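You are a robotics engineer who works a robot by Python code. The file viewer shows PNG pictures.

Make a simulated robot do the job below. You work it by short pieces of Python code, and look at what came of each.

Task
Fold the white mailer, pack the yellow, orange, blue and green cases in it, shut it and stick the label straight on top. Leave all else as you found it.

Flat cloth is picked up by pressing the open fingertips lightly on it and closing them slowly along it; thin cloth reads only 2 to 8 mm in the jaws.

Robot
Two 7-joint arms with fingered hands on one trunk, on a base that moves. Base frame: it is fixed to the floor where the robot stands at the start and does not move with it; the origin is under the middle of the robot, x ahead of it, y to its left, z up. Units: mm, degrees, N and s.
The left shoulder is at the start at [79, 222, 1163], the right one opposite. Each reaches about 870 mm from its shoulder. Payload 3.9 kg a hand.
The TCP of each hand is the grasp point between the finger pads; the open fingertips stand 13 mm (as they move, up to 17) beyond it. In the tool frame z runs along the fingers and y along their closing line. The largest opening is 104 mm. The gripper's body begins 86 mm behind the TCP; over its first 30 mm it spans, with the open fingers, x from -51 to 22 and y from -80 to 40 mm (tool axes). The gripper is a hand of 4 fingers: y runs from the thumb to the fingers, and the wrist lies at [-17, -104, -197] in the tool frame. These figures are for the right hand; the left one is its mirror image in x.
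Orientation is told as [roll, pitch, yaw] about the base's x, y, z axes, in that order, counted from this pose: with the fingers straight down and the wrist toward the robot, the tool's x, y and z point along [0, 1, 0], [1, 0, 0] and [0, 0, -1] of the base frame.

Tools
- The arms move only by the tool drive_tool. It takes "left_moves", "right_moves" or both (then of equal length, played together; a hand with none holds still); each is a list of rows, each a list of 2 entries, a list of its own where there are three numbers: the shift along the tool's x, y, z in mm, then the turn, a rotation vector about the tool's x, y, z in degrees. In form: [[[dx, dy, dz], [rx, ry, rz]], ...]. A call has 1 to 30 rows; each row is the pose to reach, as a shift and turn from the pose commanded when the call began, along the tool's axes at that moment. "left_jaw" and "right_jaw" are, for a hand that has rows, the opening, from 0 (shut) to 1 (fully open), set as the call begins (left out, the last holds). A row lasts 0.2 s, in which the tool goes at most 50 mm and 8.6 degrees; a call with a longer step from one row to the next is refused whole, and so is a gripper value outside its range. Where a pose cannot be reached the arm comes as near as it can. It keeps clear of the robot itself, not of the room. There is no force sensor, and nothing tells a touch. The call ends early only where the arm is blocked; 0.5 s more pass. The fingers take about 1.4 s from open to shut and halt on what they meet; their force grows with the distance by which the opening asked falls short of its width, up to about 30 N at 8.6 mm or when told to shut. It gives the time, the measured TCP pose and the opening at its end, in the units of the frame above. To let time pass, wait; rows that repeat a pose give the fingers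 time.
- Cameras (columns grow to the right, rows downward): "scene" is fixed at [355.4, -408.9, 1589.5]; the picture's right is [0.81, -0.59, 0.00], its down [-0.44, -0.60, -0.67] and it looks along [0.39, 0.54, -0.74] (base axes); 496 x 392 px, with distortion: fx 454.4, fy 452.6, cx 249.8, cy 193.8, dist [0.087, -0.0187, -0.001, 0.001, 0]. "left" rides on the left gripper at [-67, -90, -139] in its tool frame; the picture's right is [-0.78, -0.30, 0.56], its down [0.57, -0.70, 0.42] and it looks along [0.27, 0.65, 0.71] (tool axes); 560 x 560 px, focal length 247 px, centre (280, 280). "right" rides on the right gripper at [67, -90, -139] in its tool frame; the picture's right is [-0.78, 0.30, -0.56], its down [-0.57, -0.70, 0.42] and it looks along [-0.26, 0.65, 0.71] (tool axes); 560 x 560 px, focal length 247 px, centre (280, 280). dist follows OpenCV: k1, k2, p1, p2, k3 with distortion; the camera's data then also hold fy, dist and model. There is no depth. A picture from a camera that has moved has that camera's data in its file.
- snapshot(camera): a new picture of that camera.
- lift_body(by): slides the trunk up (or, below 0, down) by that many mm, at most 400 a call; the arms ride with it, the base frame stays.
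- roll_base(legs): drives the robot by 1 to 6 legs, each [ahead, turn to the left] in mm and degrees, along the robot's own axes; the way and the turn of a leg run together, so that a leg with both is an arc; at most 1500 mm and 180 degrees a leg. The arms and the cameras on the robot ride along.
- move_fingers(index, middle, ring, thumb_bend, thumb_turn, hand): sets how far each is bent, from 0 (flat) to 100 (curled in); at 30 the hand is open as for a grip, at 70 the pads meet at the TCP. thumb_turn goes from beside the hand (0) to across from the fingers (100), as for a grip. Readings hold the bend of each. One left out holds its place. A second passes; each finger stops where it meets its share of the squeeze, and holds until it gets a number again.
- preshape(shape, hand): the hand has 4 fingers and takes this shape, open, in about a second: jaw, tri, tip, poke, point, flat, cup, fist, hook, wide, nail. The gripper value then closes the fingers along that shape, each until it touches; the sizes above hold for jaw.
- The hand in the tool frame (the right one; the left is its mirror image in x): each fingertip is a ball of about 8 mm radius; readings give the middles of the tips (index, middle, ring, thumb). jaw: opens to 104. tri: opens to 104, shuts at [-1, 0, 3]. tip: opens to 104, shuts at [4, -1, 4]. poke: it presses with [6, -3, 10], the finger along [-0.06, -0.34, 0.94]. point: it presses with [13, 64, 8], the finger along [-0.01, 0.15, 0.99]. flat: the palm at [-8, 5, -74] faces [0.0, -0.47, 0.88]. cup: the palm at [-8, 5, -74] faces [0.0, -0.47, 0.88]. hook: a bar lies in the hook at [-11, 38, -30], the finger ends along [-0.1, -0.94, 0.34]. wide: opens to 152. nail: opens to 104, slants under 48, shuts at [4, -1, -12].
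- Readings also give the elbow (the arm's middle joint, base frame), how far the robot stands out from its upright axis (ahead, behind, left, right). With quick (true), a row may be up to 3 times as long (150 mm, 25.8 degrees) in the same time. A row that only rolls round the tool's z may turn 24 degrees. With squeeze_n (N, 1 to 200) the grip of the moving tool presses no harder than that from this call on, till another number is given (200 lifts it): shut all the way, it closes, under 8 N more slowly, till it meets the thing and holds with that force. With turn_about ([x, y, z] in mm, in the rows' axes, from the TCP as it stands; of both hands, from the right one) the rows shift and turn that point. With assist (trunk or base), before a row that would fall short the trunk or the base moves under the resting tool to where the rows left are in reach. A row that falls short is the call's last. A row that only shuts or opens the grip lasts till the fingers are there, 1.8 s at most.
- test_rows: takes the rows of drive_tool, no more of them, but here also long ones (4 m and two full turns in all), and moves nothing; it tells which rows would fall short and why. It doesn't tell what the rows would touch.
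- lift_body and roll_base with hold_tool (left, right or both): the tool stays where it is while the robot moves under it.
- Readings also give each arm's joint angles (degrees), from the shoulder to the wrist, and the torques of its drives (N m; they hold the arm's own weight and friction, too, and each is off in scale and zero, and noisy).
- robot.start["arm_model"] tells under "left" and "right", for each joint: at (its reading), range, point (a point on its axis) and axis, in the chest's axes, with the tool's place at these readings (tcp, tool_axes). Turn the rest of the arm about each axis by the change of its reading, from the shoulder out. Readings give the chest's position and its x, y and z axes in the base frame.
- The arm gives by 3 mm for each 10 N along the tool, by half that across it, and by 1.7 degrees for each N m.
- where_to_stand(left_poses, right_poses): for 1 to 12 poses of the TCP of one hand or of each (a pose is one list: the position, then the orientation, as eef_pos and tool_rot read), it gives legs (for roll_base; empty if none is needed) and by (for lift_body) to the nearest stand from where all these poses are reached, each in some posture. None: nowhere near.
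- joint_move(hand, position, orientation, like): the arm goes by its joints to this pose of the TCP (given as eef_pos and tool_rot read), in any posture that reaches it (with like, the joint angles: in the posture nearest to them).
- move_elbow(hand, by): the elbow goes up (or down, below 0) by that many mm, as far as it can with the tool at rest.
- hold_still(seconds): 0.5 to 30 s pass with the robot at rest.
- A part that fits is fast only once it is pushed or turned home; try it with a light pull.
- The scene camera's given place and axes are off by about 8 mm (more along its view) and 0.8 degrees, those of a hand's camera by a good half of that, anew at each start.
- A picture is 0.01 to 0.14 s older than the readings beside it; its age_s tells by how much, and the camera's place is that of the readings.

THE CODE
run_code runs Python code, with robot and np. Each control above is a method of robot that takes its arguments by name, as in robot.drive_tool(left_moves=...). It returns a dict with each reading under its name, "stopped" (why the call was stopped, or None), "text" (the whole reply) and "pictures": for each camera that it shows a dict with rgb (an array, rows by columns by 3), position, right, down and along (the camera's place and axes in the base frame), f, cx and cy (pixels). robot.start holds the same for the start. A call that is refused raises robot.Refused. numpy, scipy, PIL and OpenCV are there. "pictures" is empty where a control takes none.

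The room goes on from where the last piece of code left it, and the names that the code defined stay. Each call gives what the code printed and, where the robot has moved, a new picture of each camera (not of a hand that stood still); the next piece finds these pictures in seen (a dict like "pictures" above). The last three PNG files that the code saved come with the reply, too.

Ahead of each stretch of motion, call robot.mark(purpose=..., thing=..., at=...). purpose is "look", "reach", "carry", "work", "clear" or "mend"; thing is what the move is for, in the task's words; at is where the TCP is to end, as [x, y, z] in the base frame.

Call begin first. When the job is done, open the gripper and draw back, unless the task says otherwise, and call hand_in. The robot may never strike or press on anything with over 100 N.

Request:
begin()

```text
The code runs in /workdir/runs/start0.
time: 0.0
left_eef_pos: [514.7, 145.8, 1001.6]
left_tool_rot: [0.0, 0.1, 0.0]
left_gripper_width: 103.5
left_shape: jaw
left_bend: [30.0, 30.0, 30.0, 30.0, 98.0]
left_fingertips: [[-11.8, 58.9, 2.8], [10.9, 59.4, 3.1], [35.0, 59.8, 0.1], [0.4, -59.8, 1.1]]
left_joint angles: [25.4, 6.6, -16.0, 128.0, -0.2, -115.0, 23.7]
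left_joint torques: [14.49, -0.68, 1.39, 4.75, -0.84, 0.87, 0.08]
left_elbow: [223.3, 237.7, 914.3]
right_eef_pos: [500.0, -262.3, 994.1]
right_tool_rot: [0.0, 0.0, 0.0]
right_gripper_width: 103.6
right_shape: jaw
right_bend: [30.0, 30.0, 30.0, 30.0, 98.0]
right_fingertips: [[12.5, 58.6, 2.6], [-11.6, 59.6, 4.2], [-34.4, 58.7, -0.3], [-0.1, -60.6, 0.8]]
right_joint angles: [16.4, 24.0, -0.9, 134.6, 20.9, -110.4, 21.7]
right_joint torques: [9.8, 4.87, 3.41, 5.41, -1.05, 0.96, 0.1]
right_elbow: [183.3, -334.2, 915.1]
trunk travel left (down, up): [-614.0, 326.0]
robot x, y, heading: [1.5, 1.1, 0.0]
stands out: [592.0, 235.0, 302.0, 401.0]
chest position: [1.0, -1.2, 1160.9]
chest axes: [[1.0, 0.0, -0.0002], [0.0, 1.0, 0.0], [0.0002, 0.0, 1.0]]
at 0 s; pictures: scene, right, left
```

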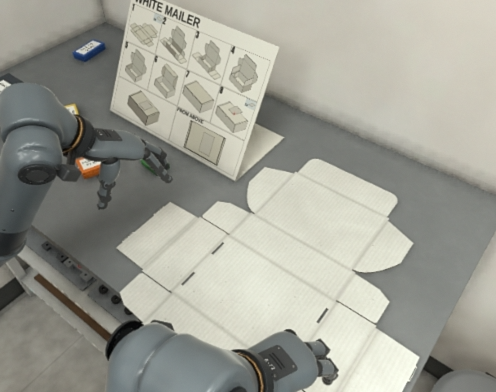

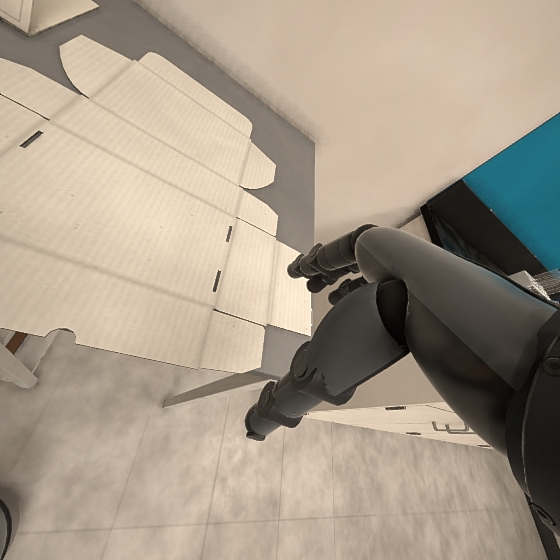

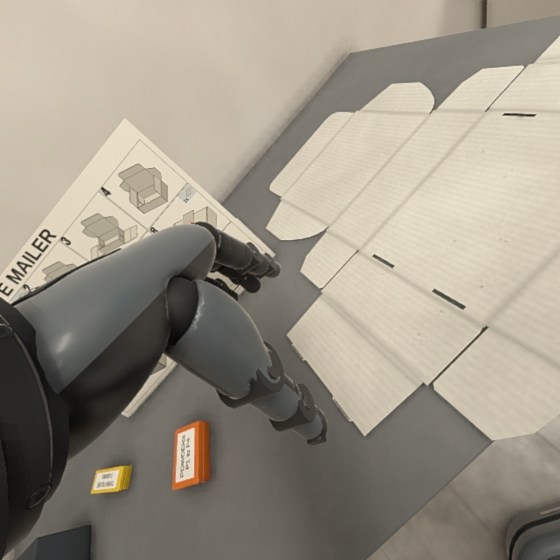

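```python
import cv2, json
from PIL import Image
S=robot.start
print(S.keys())
for k,v in S['pictures'].items():
    print(k,{a:(b if a!='rgb' else b.shape) for a,b in v.items()})
print(S['arm_model'])
print(S['text'])
def up(img,box=None,s=3,name='a.png'):
    im=Image.fromarray(img)
    if box: im=im.crop(box)
    im=im.resize((int(im.width*s),int(im.height*s)),Image.LANCZOS); im.save(name)
up(S['pictures']['scene']['rgb'],None,3,'scene.png')
up(S['pictures']['scene']['rgb'],(100,0,290,190),6,'card.png')
up(S['pictures']['left']['rgb'],None,2.5,'left.png')
```

```text
dict_keys(['stopped', 'text', 'time', 'left_eef_pos', 'left_tool_rot', 'left_gripper_width', 'left_shape', 'left_bend', 'left_fingertips', 'left_joint angles', 'left_joint torques', 'left_elbow', 'right_eef_pos', 'right_tool_rot', 'right_gripper_width', 'right_shape', 'right_bend', 'right_fingertips', 'right_joint angles', 'right_joint torques', 'right_elbow', 'trunk travel left (down, up)', 'robot x, y, heading', 'stands out', 'chest position', 'chest axes', 'pictures', 'arm_model'])
scene {'position': array([ 355.4, -408.9, 1589.5]), 'right': array([ 0.8089, -0.5879,  0.    ]), 'down': array([-0.4358, -0.5996, -0.6712]), 'along': array([ 0.3946,  0.5429, -0.7413]), 'f': 454.4, 'cx': 249.8, 'cy': 193.8, 'fy': 452.6, 'dist': array([ 0.087 , -0.0187, -0.001 ,  0.001 ,  0.    ]), 'model': 'radial', 'age_s': 0.036, 'rgb': (392, 496, 3)}
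right {'position': array([ 411.1, -194.7, 1134.2]), 'right': array([ 0.2956, -0.7758,  0.5576]), 'down': array([-0.7015, -0.5724, -0.4245]), 'along': array([ 0.6485, -0.2656, -0.7134]), 'f': 246.9, 'cx': 280.0, 'cy': 280.0, 'age_s': 0.026, 'rgb': (560, 560, 3)}
left {'position': array([ 426.1,   78. , 1141.3]), 'right': array([-0.2956, -0.7758, -0.5574]), 'down': array([-0.7018,  0.5722, -0.4243]), 'along': array([ 0.6481,  0.2658, -0.7137]), 'f': 246.9, 'cx': 280.0, 'cy': 280.0, 'age_s': 0.036, 'rgb': (560, 560, 3)}
{'left': {'at': [25.38, 6.63, -15.98, 127.99, -0.22, -115.02, 23.7], 'range': [[-66.0, 170.0], [-23.0, 147.0], [-147.0, 147.0], [2.0, 144.0], [-164.0, 164.0], [-115.0, 115.0], [-172.0, 172.0]], 'point': [[69.8, 153.6, 0.1], [78.6, 222.5, 2.0], [115.2, 230.1, -76.3], [225.7, 236.1, -248.4], [295.7, 191.2, -171.7], [410.0, 163.2, 37.2], [443.1, 163.2, -6.7]], 'axis': [[0.0, -0.9554, -0.2955], [0.9034, -0.1266, 0.4096], [-0.4215, -0.0874, 0.9026], [-0.3242, -0.9151, -0.24], [-0.408, 0.3641, -0.8372], [-0.3209, -0.9157, -0.2419], [-0.6019, 0.0, 0.7986]], 'slides': [False, False, False, False, False, False, False], 'tcp': [514.5, 146.4, -159.3], 'tool_axes': [[-0.0001, 1.0, -0.0001], [1.0, 0.0001, 0.0001], [0.0001, -0.0001, -1.0]]}, 'right': {'at': [16.36, 23.96, -0.93, 134.64, 20.92, -110.37, 21.71], 'range': [[-66.0, 170.0], [-23.0, 147.0], [-147.0, 147.0], [2.0, 144.0], [-164.0, 164.0], [-115.0, 115.0], [-172.0, 172.0]], 'point': [[69.8, -153.5, 0.1], [75.6, -222.8, 0.9], [99.9, -257.0, -75.1], [185.1, -333.8, -244.4], [264.2, -302.3, -170.0], [395.1, -279.1, 29.6], [428.2, -279.1, -14.3]], 'axis': [[0.0, -0.9553, 0.2956], [-0.9595, -0.0833, -0.2692], [0.2798, -0.3942, -0.8754], [-0.0177, -0.9138, 0.4059], [0.4863, 0.3468, 0.802], [0.2954, -0.9291, 0.2226], [0.6016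, -0.0001, -0.7988]], 'slides': [False, False, False, False, False, False, False], 'tcp': [499.5, -262.3, -167.0], 'tool_axes': [[0.0001, 1.0, 0.0], [1.0, -0.0001, -0.0002], [-0.0002, 0.0, -1.0]]}}
time: 0.0
left_eef_pos: [514.7, 145.8, 1001.6]
left_tool_rot: [0.0, 0.1, 0.0]
left_gripper_width: 103.5
left_shape: jaw
left_bend: [30.0, 30.0, 30.0, 30.0, 98.0]
left_fingertips: [[-11.8, 58.9, 2.8], [10.9, 59.4, 3.1], [35.0, 59.8, 0.1], [0.4, -59.8, 1.1]]
left_joint angles: [25.4, 6.6, -16.0, 128.0, -0.2, -115.0, 23.7]
left_joint torques: [14.49, -0.68, 1.39, 4.75, -0.84, 0.87, 0.08]
left_elbow: [223.3, 237.7, 914.3]
right_eef_pos: [500.0, -262.3, 994.1]
right_tool_rot: [0.0, 0.0, 0.0]
right_gripper_width: 103.6
right_shape: jaw
right_bend: [30.0, 30.0, 30.0, 30.0, 98.0]
right_fingertips: [[12.5, 58.6, 2.6], [-11.6, 59.6, 4.2], [-34.4, 58.7, -0.3], [-0.1, -60.6, 0.8]]
right_joint angles: [16.4, 24.0, -0.9, 134.6, 20.9, -110.4, 21.7]
right_joint torques: [9.8, 4.87, 3.41, 5.41, -1.05, 0.96, 0.1]
right_elbow: [183.3, -334.2, 915.1]
trunk travel left (down, up): [-614.0, 326.0]
robot x, y, heading: [1.5, 1.1, 0.0]
stands out: [592.0, 235.0, 302.0, 401.0]
chest position: [1.0, -1.2, 1160.9]
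chest axes: [[1.0, 0.0, -0.0002], [0.0, 1.0, 0.0], [0.0002, 0.0, 1.0]]
at 0 s; pictures: scene.png, card.png, left.png
```

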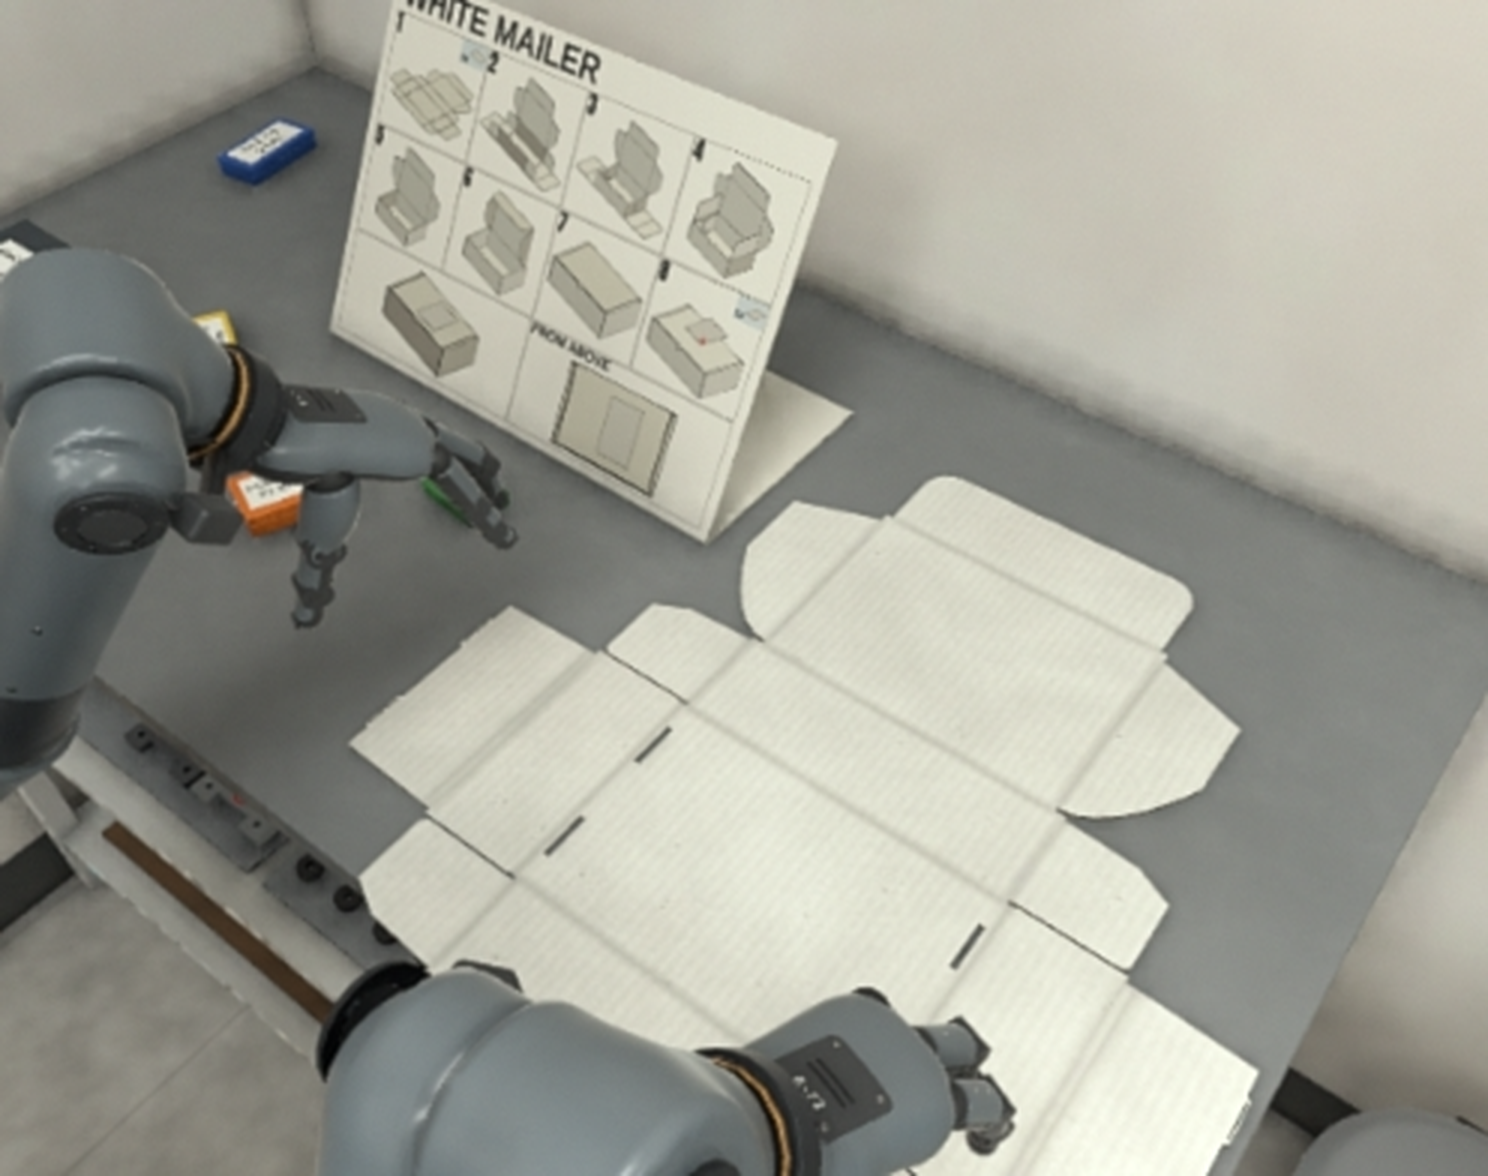

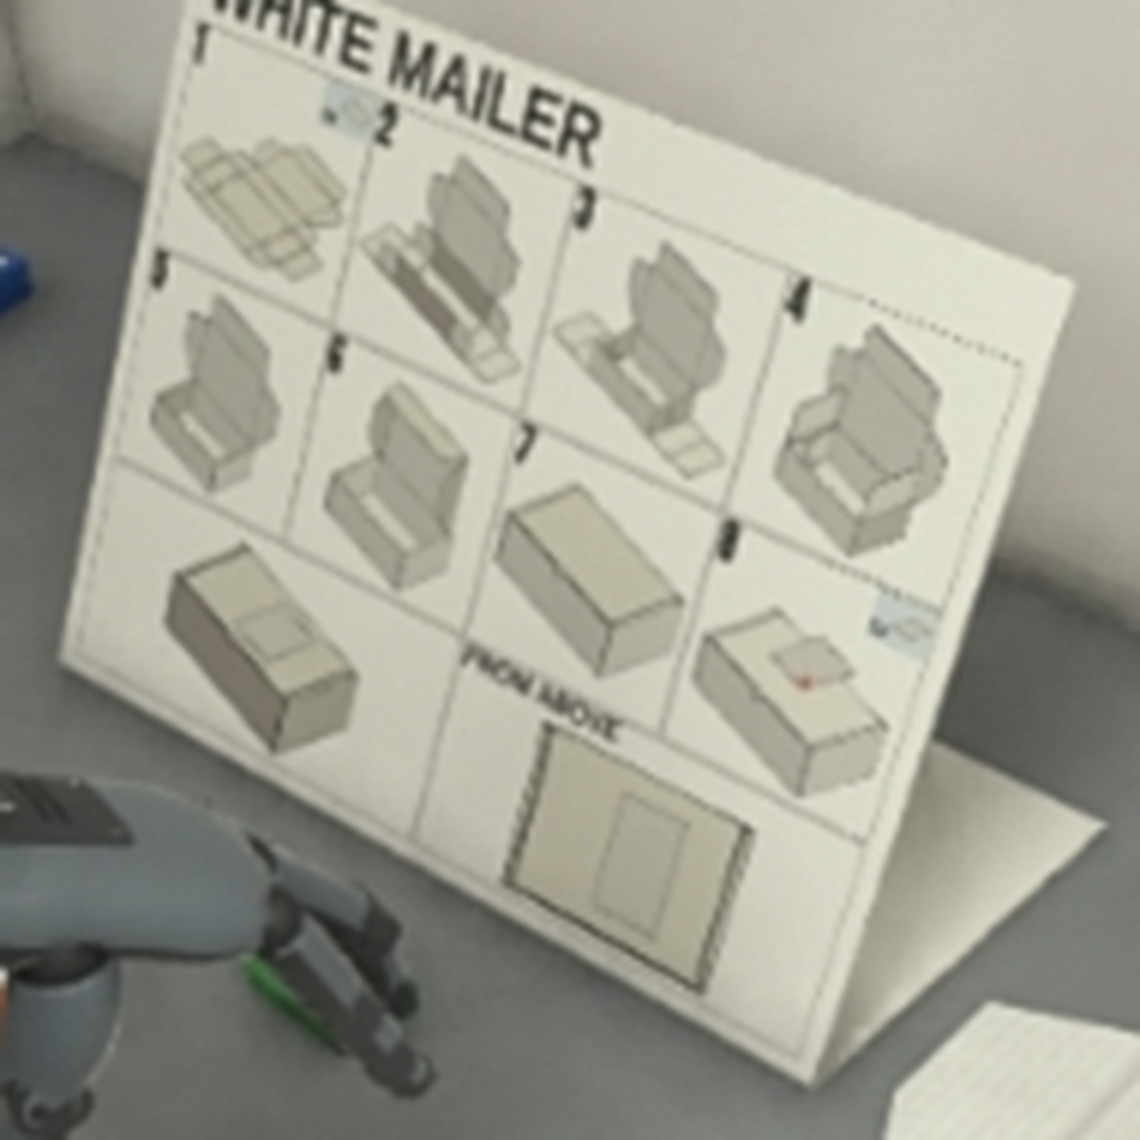

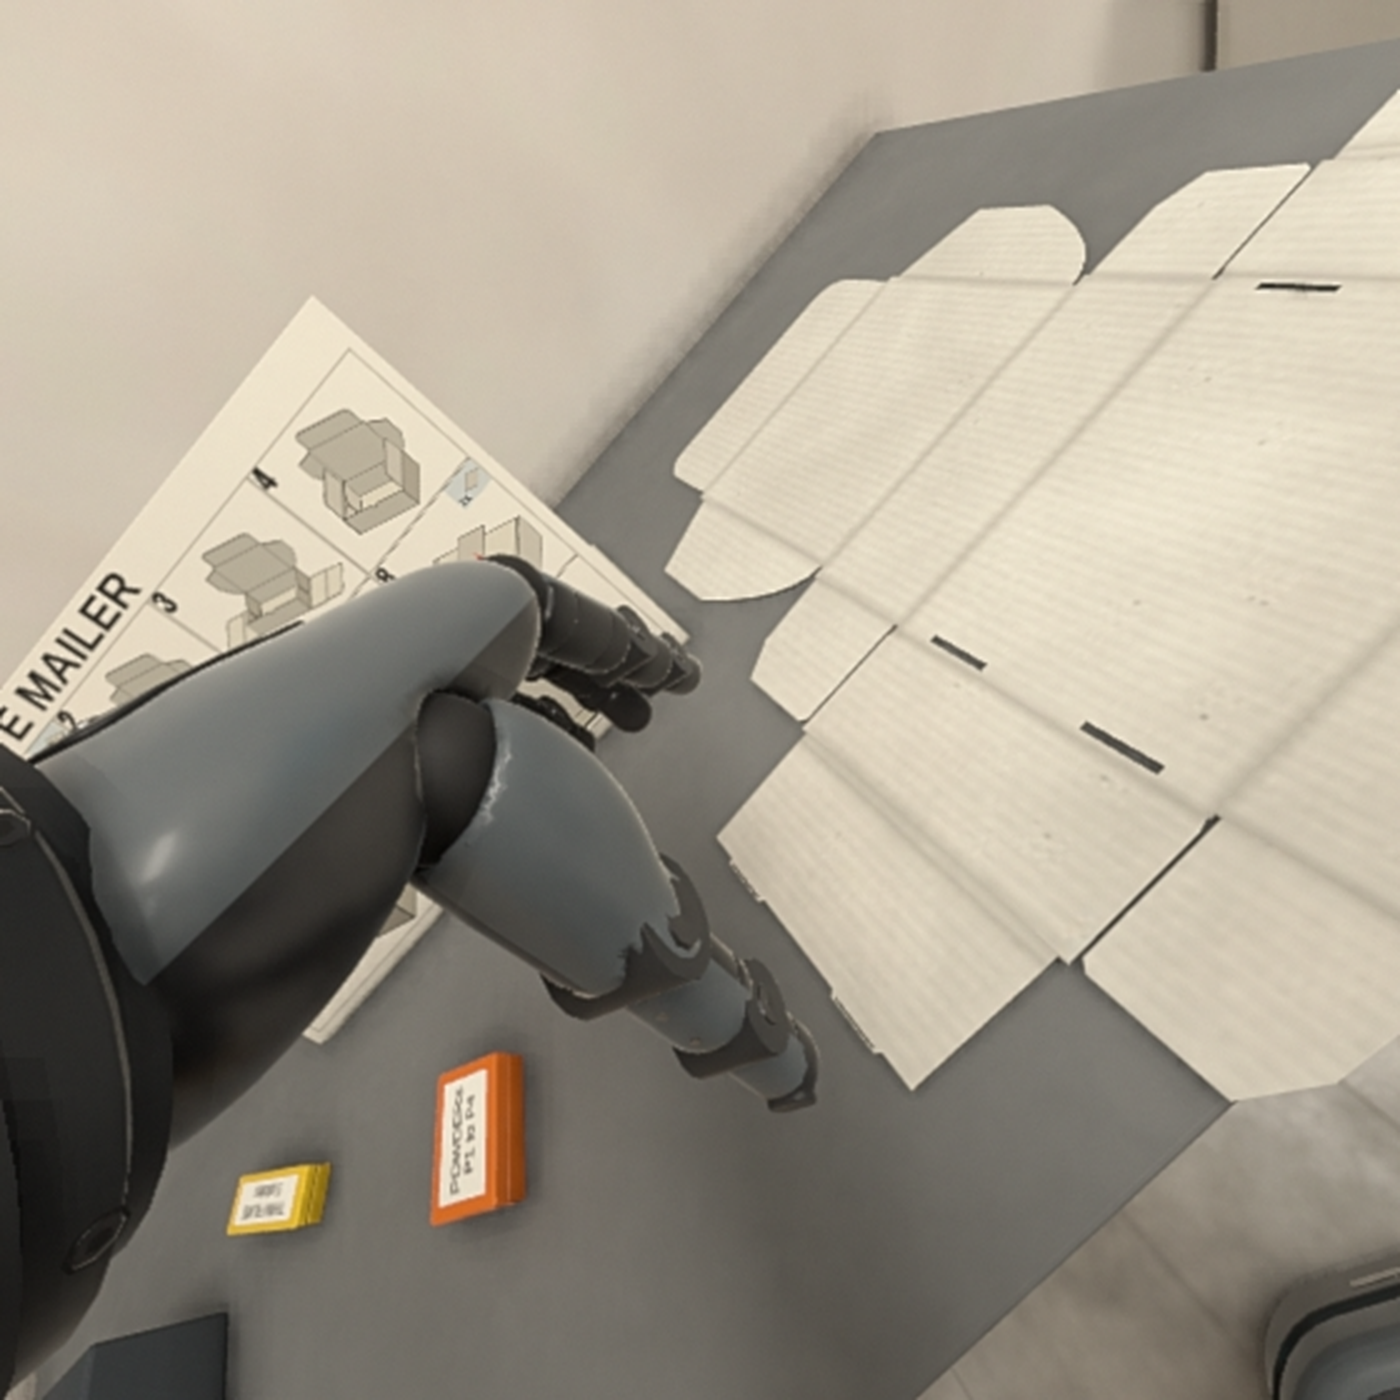

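```python
def cam_R(c): 
    R=np.array([c['right'],c['down'],c['along']],float)
    u,s,vt=np.linalg.svd(R); return u@vt
def Kd(c):
    K=np.array([[c['f'],0,c['cx']],[0,c.get('fy',c['f']),c['cy']],[0,0,1.]])
    d=np.array(c['dist'],float) if 'dist' in c and c['dist'] is not None else np.zeros(5)
    return K,d
def proj(c,P):
    P=np.atleast_2d(np.array(P,float)); K,d=Kd(c)
    Q=(P-c['position'])@cam_R(c).T
    uv,_=cv2.projectPoints(Q.reshape(-1,1,3),np.zeros(3),np.zeros(3),K,d)
    return uv.reshape(-1,2)
def ray(c,uv):
    K,d=Kd(c)
    n=cv2.undistortPoints(np.array(uv,float).reshape(1,1,2),K,d).reshape(2)
    v=cam_R(c).T@np.array([n[0],n[1],1.]); return v/np.linalg.norm(v)
def onz(c,uv,z):
    v=ray(c,uv); t=(z-c['position'][2])/v[2]; return c['position']+t*v
def tri(*obs):
    A=np.zeros((3,3));b=np.zeros(3)
    for c,uv in obs:
        v=ray(c,uv);M=np.eye(3)-np.outer(v,v);A+=M;b+=M@c['position']
    p=np.linalg.solve(A,b)
    return p,[round(float(np.linalg.norm(np.cross(p-c['position'],ray(c,uv)))),1) for c,uv in obs]
np.set_printoptions(precision=1,suppress=True,linewidth=160)
P0=S['pictures']
up(P0['right']['rgb'],(0,0,350,420),4,'right.png')
up(P0['left']['rgb'],(250,0,560,460),3.5,'left.png')
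```

```text
at 0 s; pictures: right.png, left.png
```

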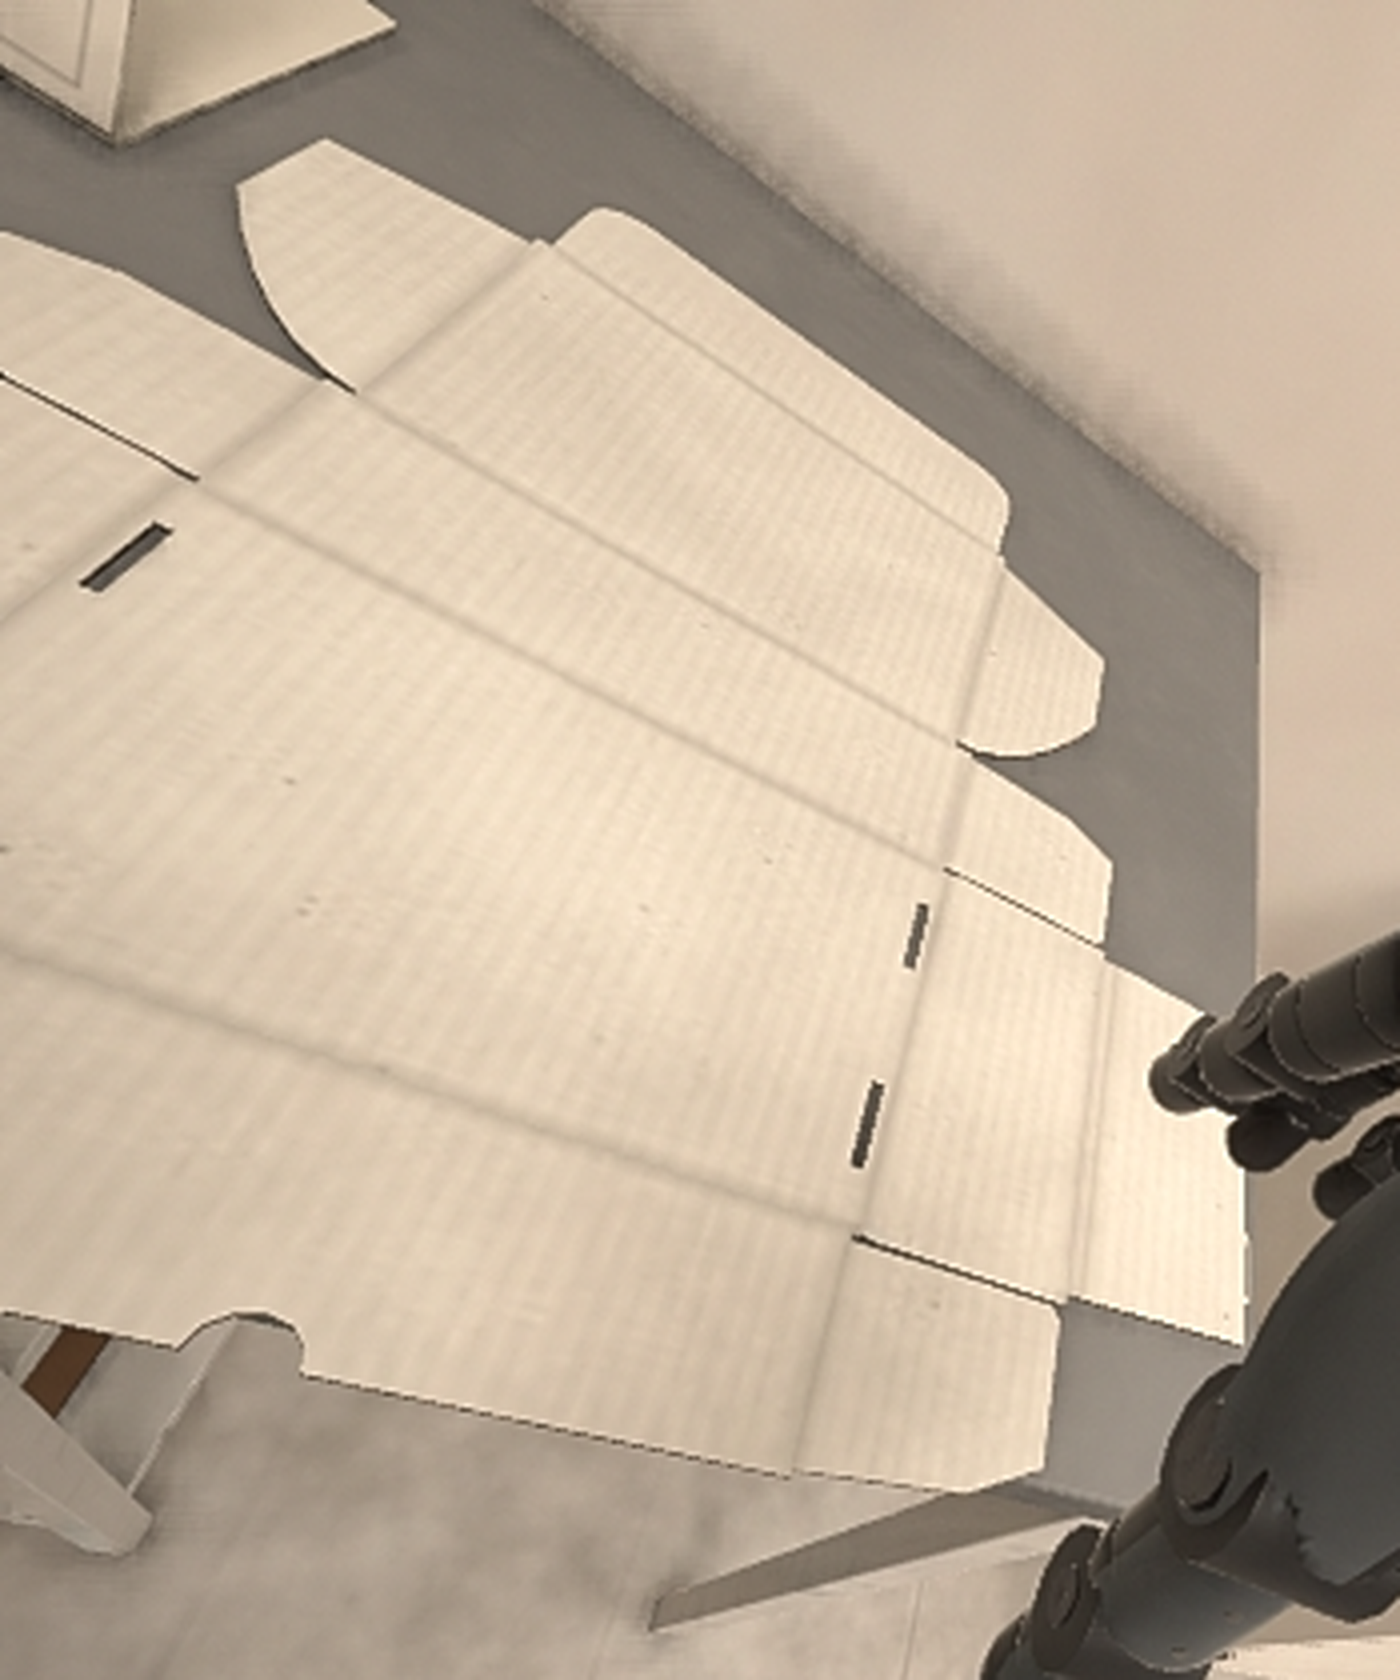

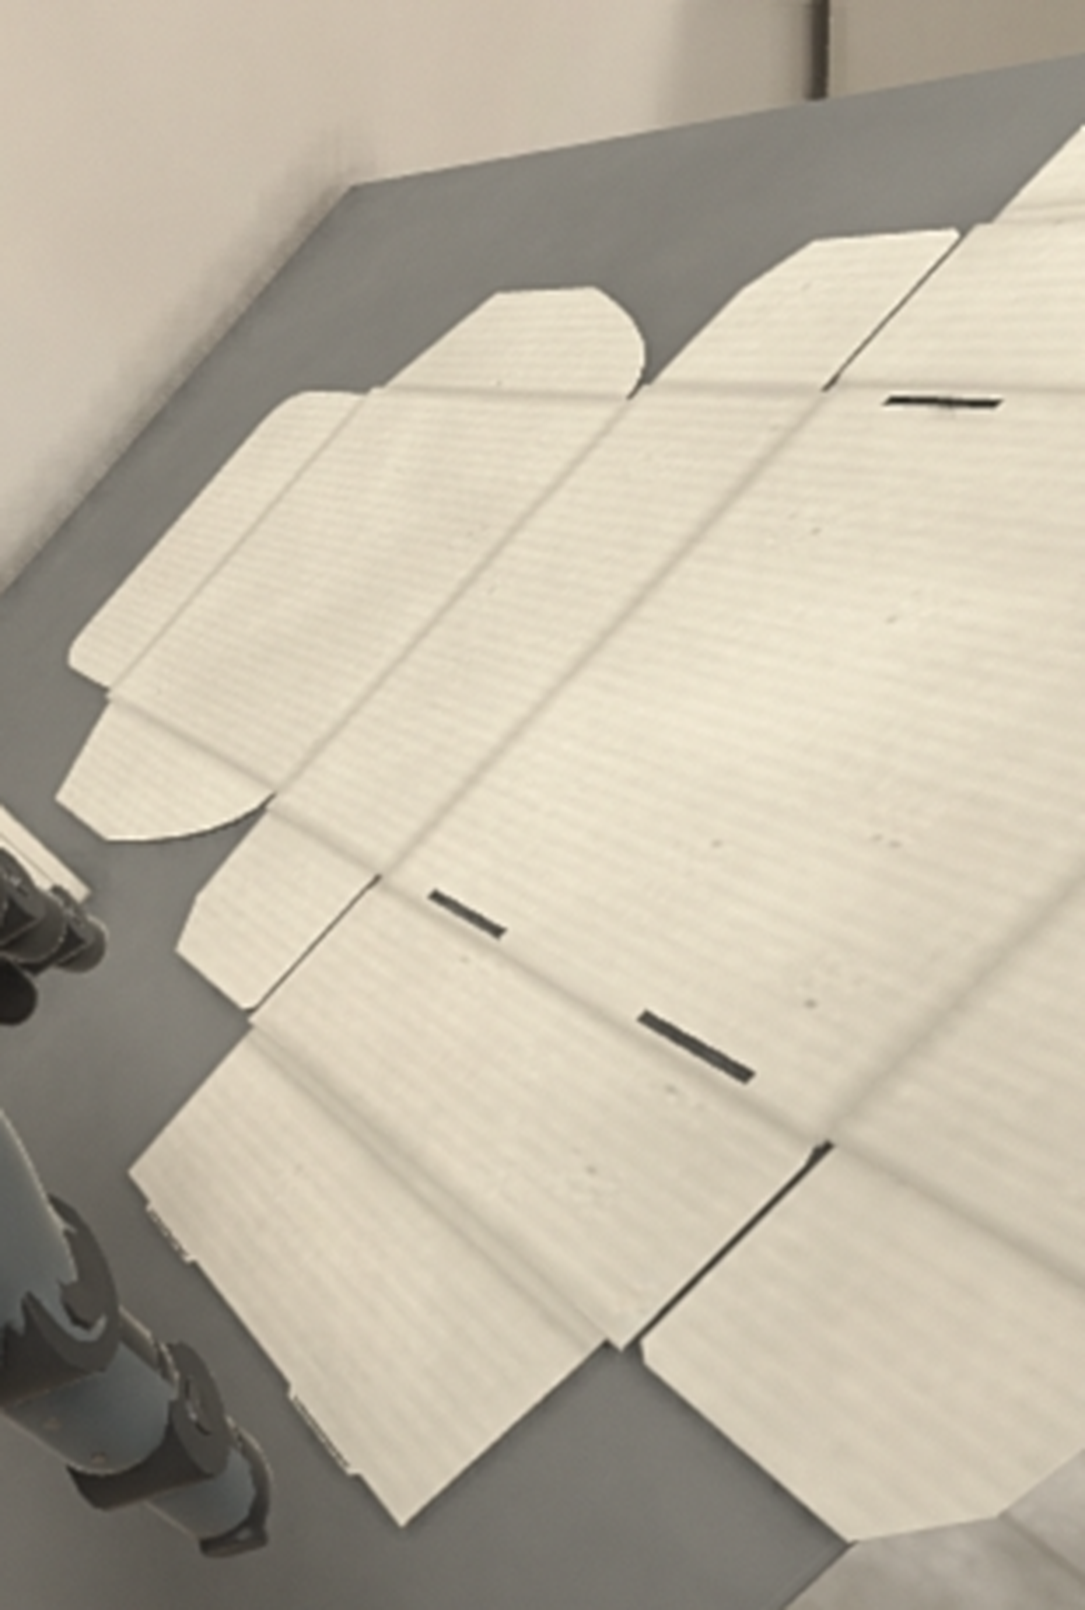

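```python
sc,lc,rc=P0['scene'],P0['left'],P0['right']
fs=lambda x,y:(x/3-.5,y/3-.5)
fl=lambda x,y:(250+x/3.5,y/3.5)
fr=lambda x,y:(x/4,y/4)
feat={
'base_back_left':[(sc,fs(688,703)),(lc,fl(380,877)),(rc,fr(198,480))],
'base_back_right':[(sc,fs(1010,903)),(lc,fl(826,389)),(rc,fr(945,869))],
'base_front_left':[(sc,fs(513,876)),(lc,fl(830,1143))],
'lidhinge_left':[(sc,fs(765,641)),(lc,fl(274,795)),(rc,fr(355,391))],
'lidhinge_right':[(sc,fs(1058,809)),(lc,fl(630,397)),(rc,fr(957,743))],
'lidfront_left':[(sc,fs(886,517)),(lc,fl(106,696)),(rc,fr(540,240))],
'lidfront_right':[(sc,fs(1167,656)),(lc,fl(372,388)),(rc,fr(1003,556))],
'lflap_a':[(sc,fs(797,501)),(lc,fl(55,797)),(rc,fr(326,139))],
'lflap_b':[(sc,fs(748,545)),(lc,fl(108,840)),(rc,fr(237,186))],
'rflap_a':[(sc,fs(1241,731)),(lc,fl(497,293)),(rc,fr(1104,660))],
'rflap_b':[(sc,fs(1204,788)),(lc,fl(594,287)),(rc,fr(1096,725))],
'rbackear_c':[(sc,fs(1168,905)),(lc,fl(814,241)),(rc,fr(1112,862))],
'lbackear_c':[(sc,fs(654,604)),(lc,fl(176,948))],
'linner_back':[(sc,fs(512,605)),(lc,fl(128,1171))],
'linner_front':[(sc,fs(349,743)),(lc,fl(402,1526))],
'lfrontear_c':[(sc,fs(360,876)),(lc,fl(848,1541))],
'slotLB_b':[(sc,fs(669,729)),(lc,fl(432,895)),(rc,fr(164,526))],
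'slotLB_f':[(sc,fs(638,761)),(lc,fl(503,933)),(rc,fr(88,588))],
'slotRB_b':[(sc,fs(982,927)),(lc,fl(886,401)),(rc,fr(923,904))],
'slotRB_f':[(sc,fs(953,967)),(lc,fl(999,403)),(rc,fr(909,967))],
'table_backright':[(lc,fl(352,186)),(rc,fr(1259,572))],
'card_fr':[(sc,fs(706,543)),(lc,fl(92,895)),(rc,fr(118,147))],
}
for k,o in feat.items():
    p,e=tri(*o)
    s=''
    if len(o)==3: s=tri(*o[1:])
    print(k,p,e,s)
```

```text
base_back_left [652.3  60.4 848.8] [8.3, 3.4, 9.4] (array([661.2,  59.7, 838.1]), [4.1, 4.1])
base_back_right [ 717.9 -178.2  853.1] [8.1, 4.9, 9.7] (array([ 730.5, -187.2,  839.1]), [3.4, 3.4])
base_front_left [486.7  16.2 860.2] [0.9, 0.9] 
lidhinge_left [727.2  73.8 848.7] [8.5, 3.6, 10.0] (array([740.2,  74.1, 836.6]), [4.1, 4.1])
lidhinge_right [ 787.1 -149.2  853.7] [9.2, 5.1, 10.4] (array([ 803. , -157.7,  839.2]), [3.5, 3.5])
lidfront_left [874.  114.9 851.9] [10.4, 3.7, 12.7] (array([901.8, 119.1, 834.4]), [3.7, 3.7])
lidfront_right [ 936.6 -103.8  853.7] [9.4, 5.2, 11.4] (array([ 962.5, -110.8,  837.9]), [3.8, 3.8])
lflap_a [831.2 171.  850.1] [9.6, 2.8, 10.9] (array([852.7, 176.6, 835.3]), [3.3, 3.3])
lflap_b [772.8 154.6 850.3] [9.7, 2.9, 10.8] (array([790.5, 158.8, 836.2]), [3.6, 3.6])
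rflap_a [ 925.5 -175.8  854.2] [9.9, 5.9, 11.8] (array([ 952. , -186.8,  837.2]), [4.0, 4.0])
rflap_b [ 870.7 -192.2  854.6] [10.1, 6.2, 11.5] (array([ 892.8, -203.7,  838.2]), [4.2, 4.2])
rbackear_c [ 790.1 -234.2  855.2] [9.0, 5.8, 10.8] (array([ 808.3, -247.3,  838.9]), [3.7, 3.7])
lbackear_c [674.4 147.7 859.7] [2.0, 2.0] 
linner_back [592.4 205.3 861.6] [1.3, 1.3] 
linner_front [450.6 164.3 860.6] [0.2, 0.2] 
lfrontear_c [414.4  72.2 857.7] [0.2, 0.2] 
slotLB_b [629.7  49.7 849.8] [8.0, 3.1, 9.2] (array([637.7,  48.7, 839.6]), [3.9, 3.9])
slotLB_f [598.3  40.2 850.2] [7.6, 2.7, 8.3] (array([604.2,  38.6, 841. ]), [3.3, 3.3])
slotRB_b [ 693.8 -179.9  853.6] [7.7, 4.7, 9.5] (array([ 705.4, -188.7,  839.9]), [3.2, 3.2])
slotRB_f [ 662.2 -189.2  854.7] [7.9, 4.9, 9.6] (array([ 672.5, -198.7,  840.6]), [3.3, 3.3])
table_backright [1217.2 -237.1  830.5] [5.1, 5.1] 
card_fr [750.5 176.3 847.7] [10.4, 3.5, 11.6] (array([767.9, 181.4, 833. ]), [4.5, 4.5])
at 0 s; pictures: none, as the robot has not moved
```

```python
from scipy.spatial.transform import Rotation as Rot
R0=np.array([[0,1,0],[1,0,0],[0,0,-1.]]).T  # columns tool x,y,z
def rpy2R(r): return Rot.from_euler('xyz',r,degrees=True).as_matrix()@R0
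def R2rpy(R): return Rot.from_matrix(R@R0.T).as_euler('xyz',degrees=True)
def pose(st,h): return np.array(st[h+'_eef_pos'],float),rpy2R(st[h+'_tool_rot'])
def tips(st,h):
    p,R=pose(st,h); return np.array(st[h+'_fingertips'])@R.T+p
def overlay(c,pts,box,s,name,rad=None,lines=None):
    im=Image.fromarray(c['rgb']).crop(box); im=im.resize((int(im.width*s),int(im.height*s)),Image.LANCZOS)
    a=np.array(im)
    T=lambda uv:(int(round((uv[0]+.5-box[0])*s)),int(round((uv[1]+.5-box[1])*s)))
    for i,P in enumerate(pts):
        uv=proj(c,P)[0]
        r=3 if rad is None else int(rad*c['f']/((P-c['position'])@c['along'])*s)
        cv2.circle(a,T(uv),r,(255,0,0),1,cv2.LINE_AA); cv2.circle(a,T(uv),1,(255,0,0),-1)
    for L in (lines or []):
        L=np.array(L,float)
        for i in range(len(L)-1):
            seg=np.linspace(L[i],L[i+1],8)
            if np.any((seg-c['position'])@c['along']<20): continue
            uv=proj(c,seg)
            for j in range(7): cv2.line(a,T(uv[j]),T(uv[j+1]),(255,0,0),1,cv2.LINE_AA)
    Image.fromarray(a).save(name)
overlay(sc,tips(S,'left'),(80,120,200,230),9,'a.png',8)
overlay(lc,tips(S,'left'),(180,210,360,470),5,'b.png',8)
overlay(rc,tips(S,'right'),(220,210,400,470),5,'c.png',8)
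for h,c in (('left',lc),('right',rc)):
    p,R=pose(S,h); print(R.T@(c['position']-p)); print(np.round(cam_R(c)@R,4).tolist())
```

```text
[ -67.8  -88.8 -139.5]
[[-0.7758, -0.2946, 0.5579], [0.5722, -0.7011, 0.4255], [0.2658, 0.6494, 0.7125]]
[  67.6  -88.9 -140.1]
[[-0.7757, 0.2956, -0.5575], [-0.5724, -0.7015, 0.4245], [-0.2656, 0.6485, 0.7134]]
at 0 s; pictures: a.png, b.png, c.png
```

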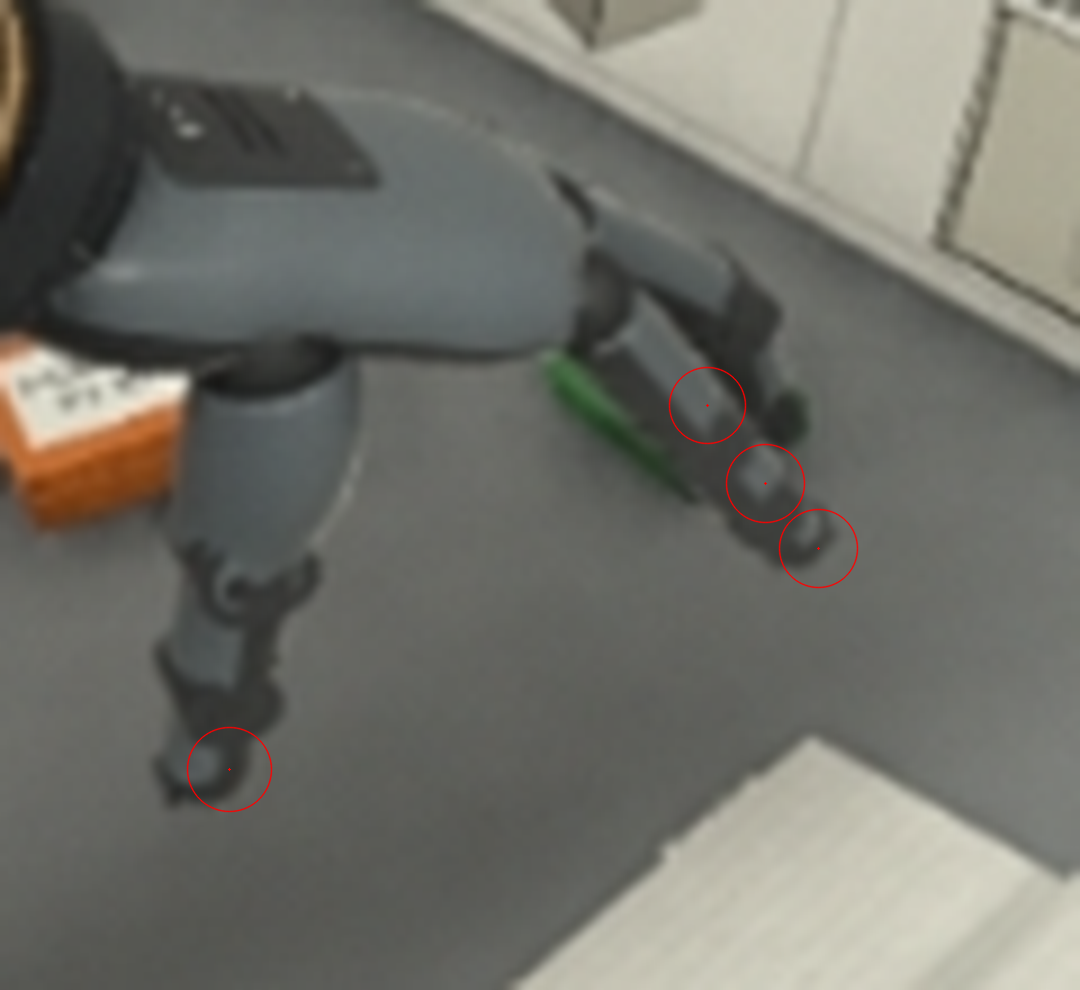

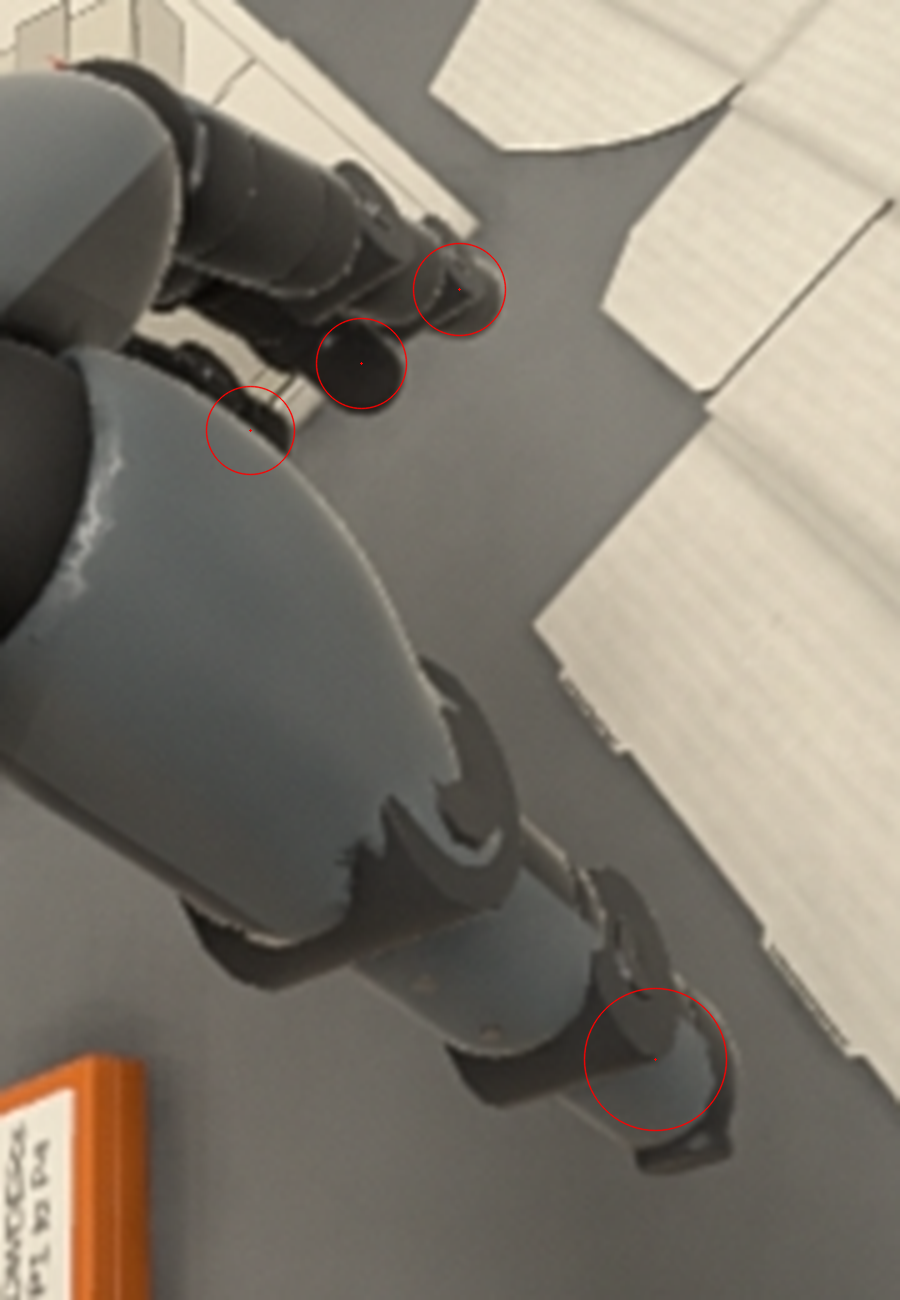

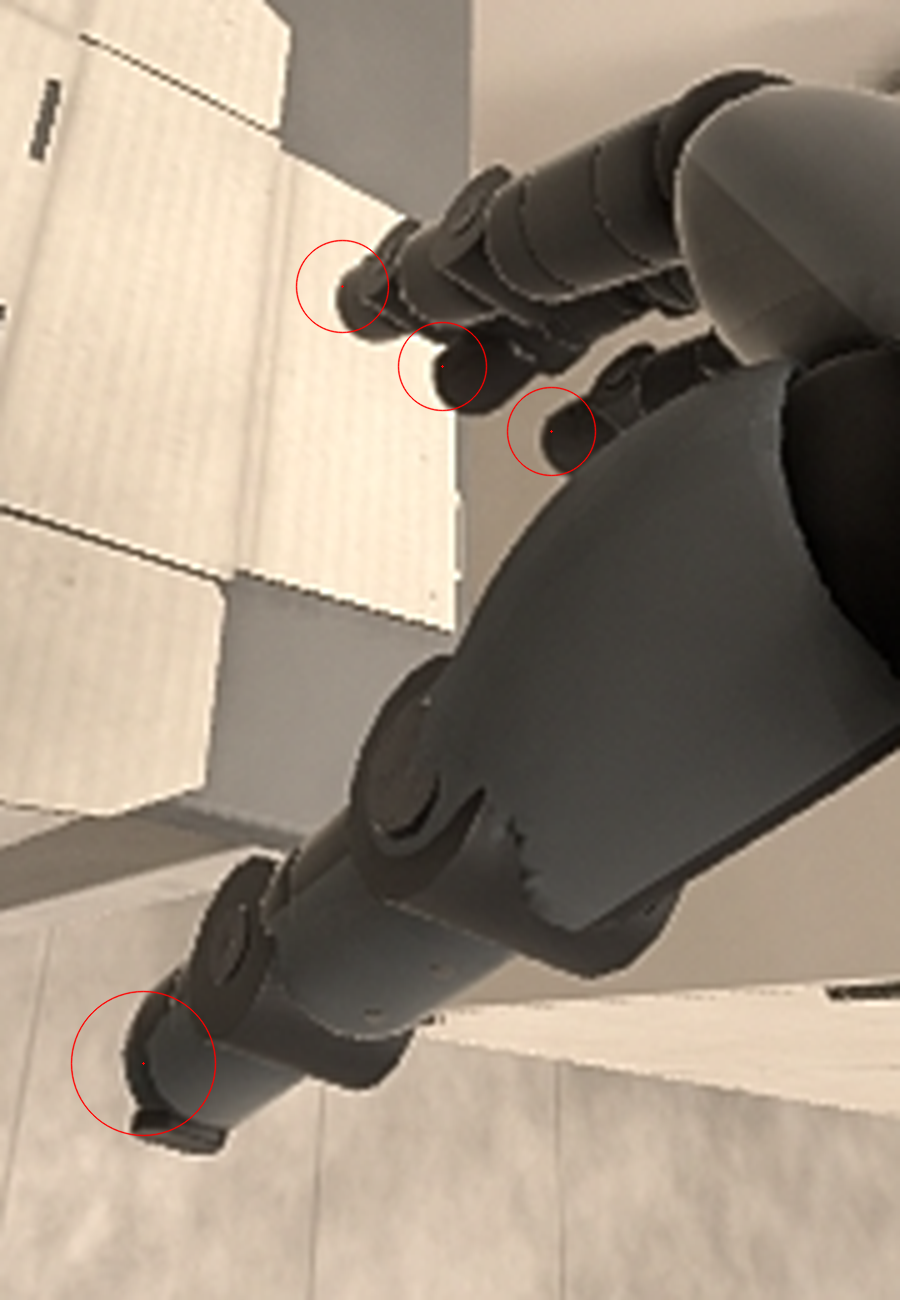

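```python
from scipy.optimize import least_squares
CAL={k:np.zeros(6) for k in ('scene','left','right')}
def corr(c,name,d=None):
    d=CAL[name] if d is None else d
    R=cam_R(c); R2=Rot.from_rotvec(d[:3],degrees=True).as_matrix()@R
    o=dict(c); o['right'],o['down'],o['along']=R2; o['position']=np.array(c['position'])+R.T@d[3:]
    return o
nm={id(sc):'scene',id(lc):'left',id(rc):'right'}
OBS=[] # (camname, cam, key, uv, sigma)
for k,o in feat.items():
    if k in('table_backright','card_fr'): continue
    for c,uv in o:
        uv=np.array(uv)-(0 if c is sc else .5)
        OBS.append((nm[id(c)],c,k,uv,0.6))
tl,tr=tips(S,'left'),tips(S,'right')
FIX=[('left',lc,tl[1],np.array([362,366])/5+[179.5,209.5],1.2),('left',lc,tl[0],np.array([462,292])/5+[179.5,209.5],1.5),('left',lc,tl[3],np.array([667,1080])/5+[179.5,209.5],3),
('right',rc,tr[1],np.array([478,371])/5+[219.5,209.5],1.2),('right',rc,tr[0],np.array([381,296])/5+[219.5,209.5],1.5),('right',rc,tr[2],np.array([587,435])/5+[219.5,209.5],1.5),('right',rc,tr[3],np.array([195,1065])/5+[219.5,209.5],3),
('scene',sc,tl[0],np.array([797,533])/9+[79.5,119.5],1),('scene',sc,tl[3],np.array([203,762])/9+[79.5,119.5],1)]
def BA(OBS,FIX,z0=850,flatsig=1.0,free=()):
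    keys=sorted({o[2] for o in OBS})
    init=[]
    for k in keys:
        ob=[(corr(o[1],o[0]),o[3]) for o in OBS if o[2]==k]
        init.append(tri(*ob)[0] if len(ob)>1 else onz(*ob[0],z0))
    names=['scene','left','right']
    x0=np.r_[np.concatenate([CAL[n] for n in names]),z0,np.ravel(init)]
    def f(x):
        D={n:x[6*i:6*i+6] for i,n in enumerate(names)}; z=x[18]; P=dict(zip(keys,x[19:].reshape(-1,3)))
        cache={}
        def C(n,c):
            if id(c) not in cache: cache[id(c)]=corr(c,n,D[n])
            return cache[id(c)]
        r=[]
        for n,c,k,uv,s in OBS: r+=list((proj(C(n,c),P[k])[0]-uv)/s)
        for n,c,p,uv,s in FIX: r+=list((proj(C(n,c),p)[0]-uv)/s)
        for k in keys:
            if k not in free and not k.startswith('_'): r.append((P[k][2]-z)/flatsig)
        r+=list(D['scene']/[.6,.6,.6,6,6,10])
        for n in names[1:]: r+=list(D[n]/[.4,.4,.4,3.5,3.5,5])
        return np.array(r)
    s=least_squares(f,x0,loss='soft_l1',f_scale=2)
    x=s.x
    cov=np.linalg.inv(s.jac.T@s.jac)
    print('cost',s.cost,len(s.fun),'z',x[18],'+-',np.sqrt(cov[18,18]))
    for i,n in enumerate(names): CAL[n]=x[6*i:6*i+6]; print(n,np.round(CAL[n],2).tolist())
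    return dict(zip(keys,x[19:].reshape(-1,3))),x[18]
PT,ZB=BA(OBS,FIX)
for k,v in PT.items(): print(k,v)
```

```text
cost 10.97708318411222 166 z 849.6657345444252 +- 2.6881447147098854
scene [-0.1, -0.4, -0.64, 0.84, 6.28, -6.29]
left [-0.31, -0.12, 0.14, -1.04, 0.47, 1.78]
right [-0.2, 0.38, 0.14, -5.2, -0.57, -2.65]
base_back_left [651.7  60.3 849.3]
base_back_right [ 720.3 -178.3  849.2]
base_front_left [490.3  14.4 850.3]
lbackear_c [683.9 148.8 849.8]
lflap_a [831.7 171.4 849.7]
lflap_b [773.2 154.9 849.8]
lfrontear_c [416.5  72.4 849.6]
lidfront_left [876.9 116.  849.7]
lidfront_right [ 941.9 -103.7  849.6]
lidhinge_left [726.7  73.8 849.2]
lidhinge_right [ 790.3 -149.3  849.7]
linner_back [601.1 209.6 849.7]
linner_front [454.5 167.7 849.6]
rbackear_c [ 794.5 -235.5  849.8]
rflap_a [ 931.2 -176.4  849.5]
rflap_b [ 875.9 -193.   849.7]
slotLB_b [629.5  50.  849.7]
slotLB_f [597.7  40.5 850.1]
slotRB_b [ 696.1 -180.   849.4]
slotRB_f [ 664.3 -189.7  849.9]
at 0 s; pictures: none, as the robot has not moved
```

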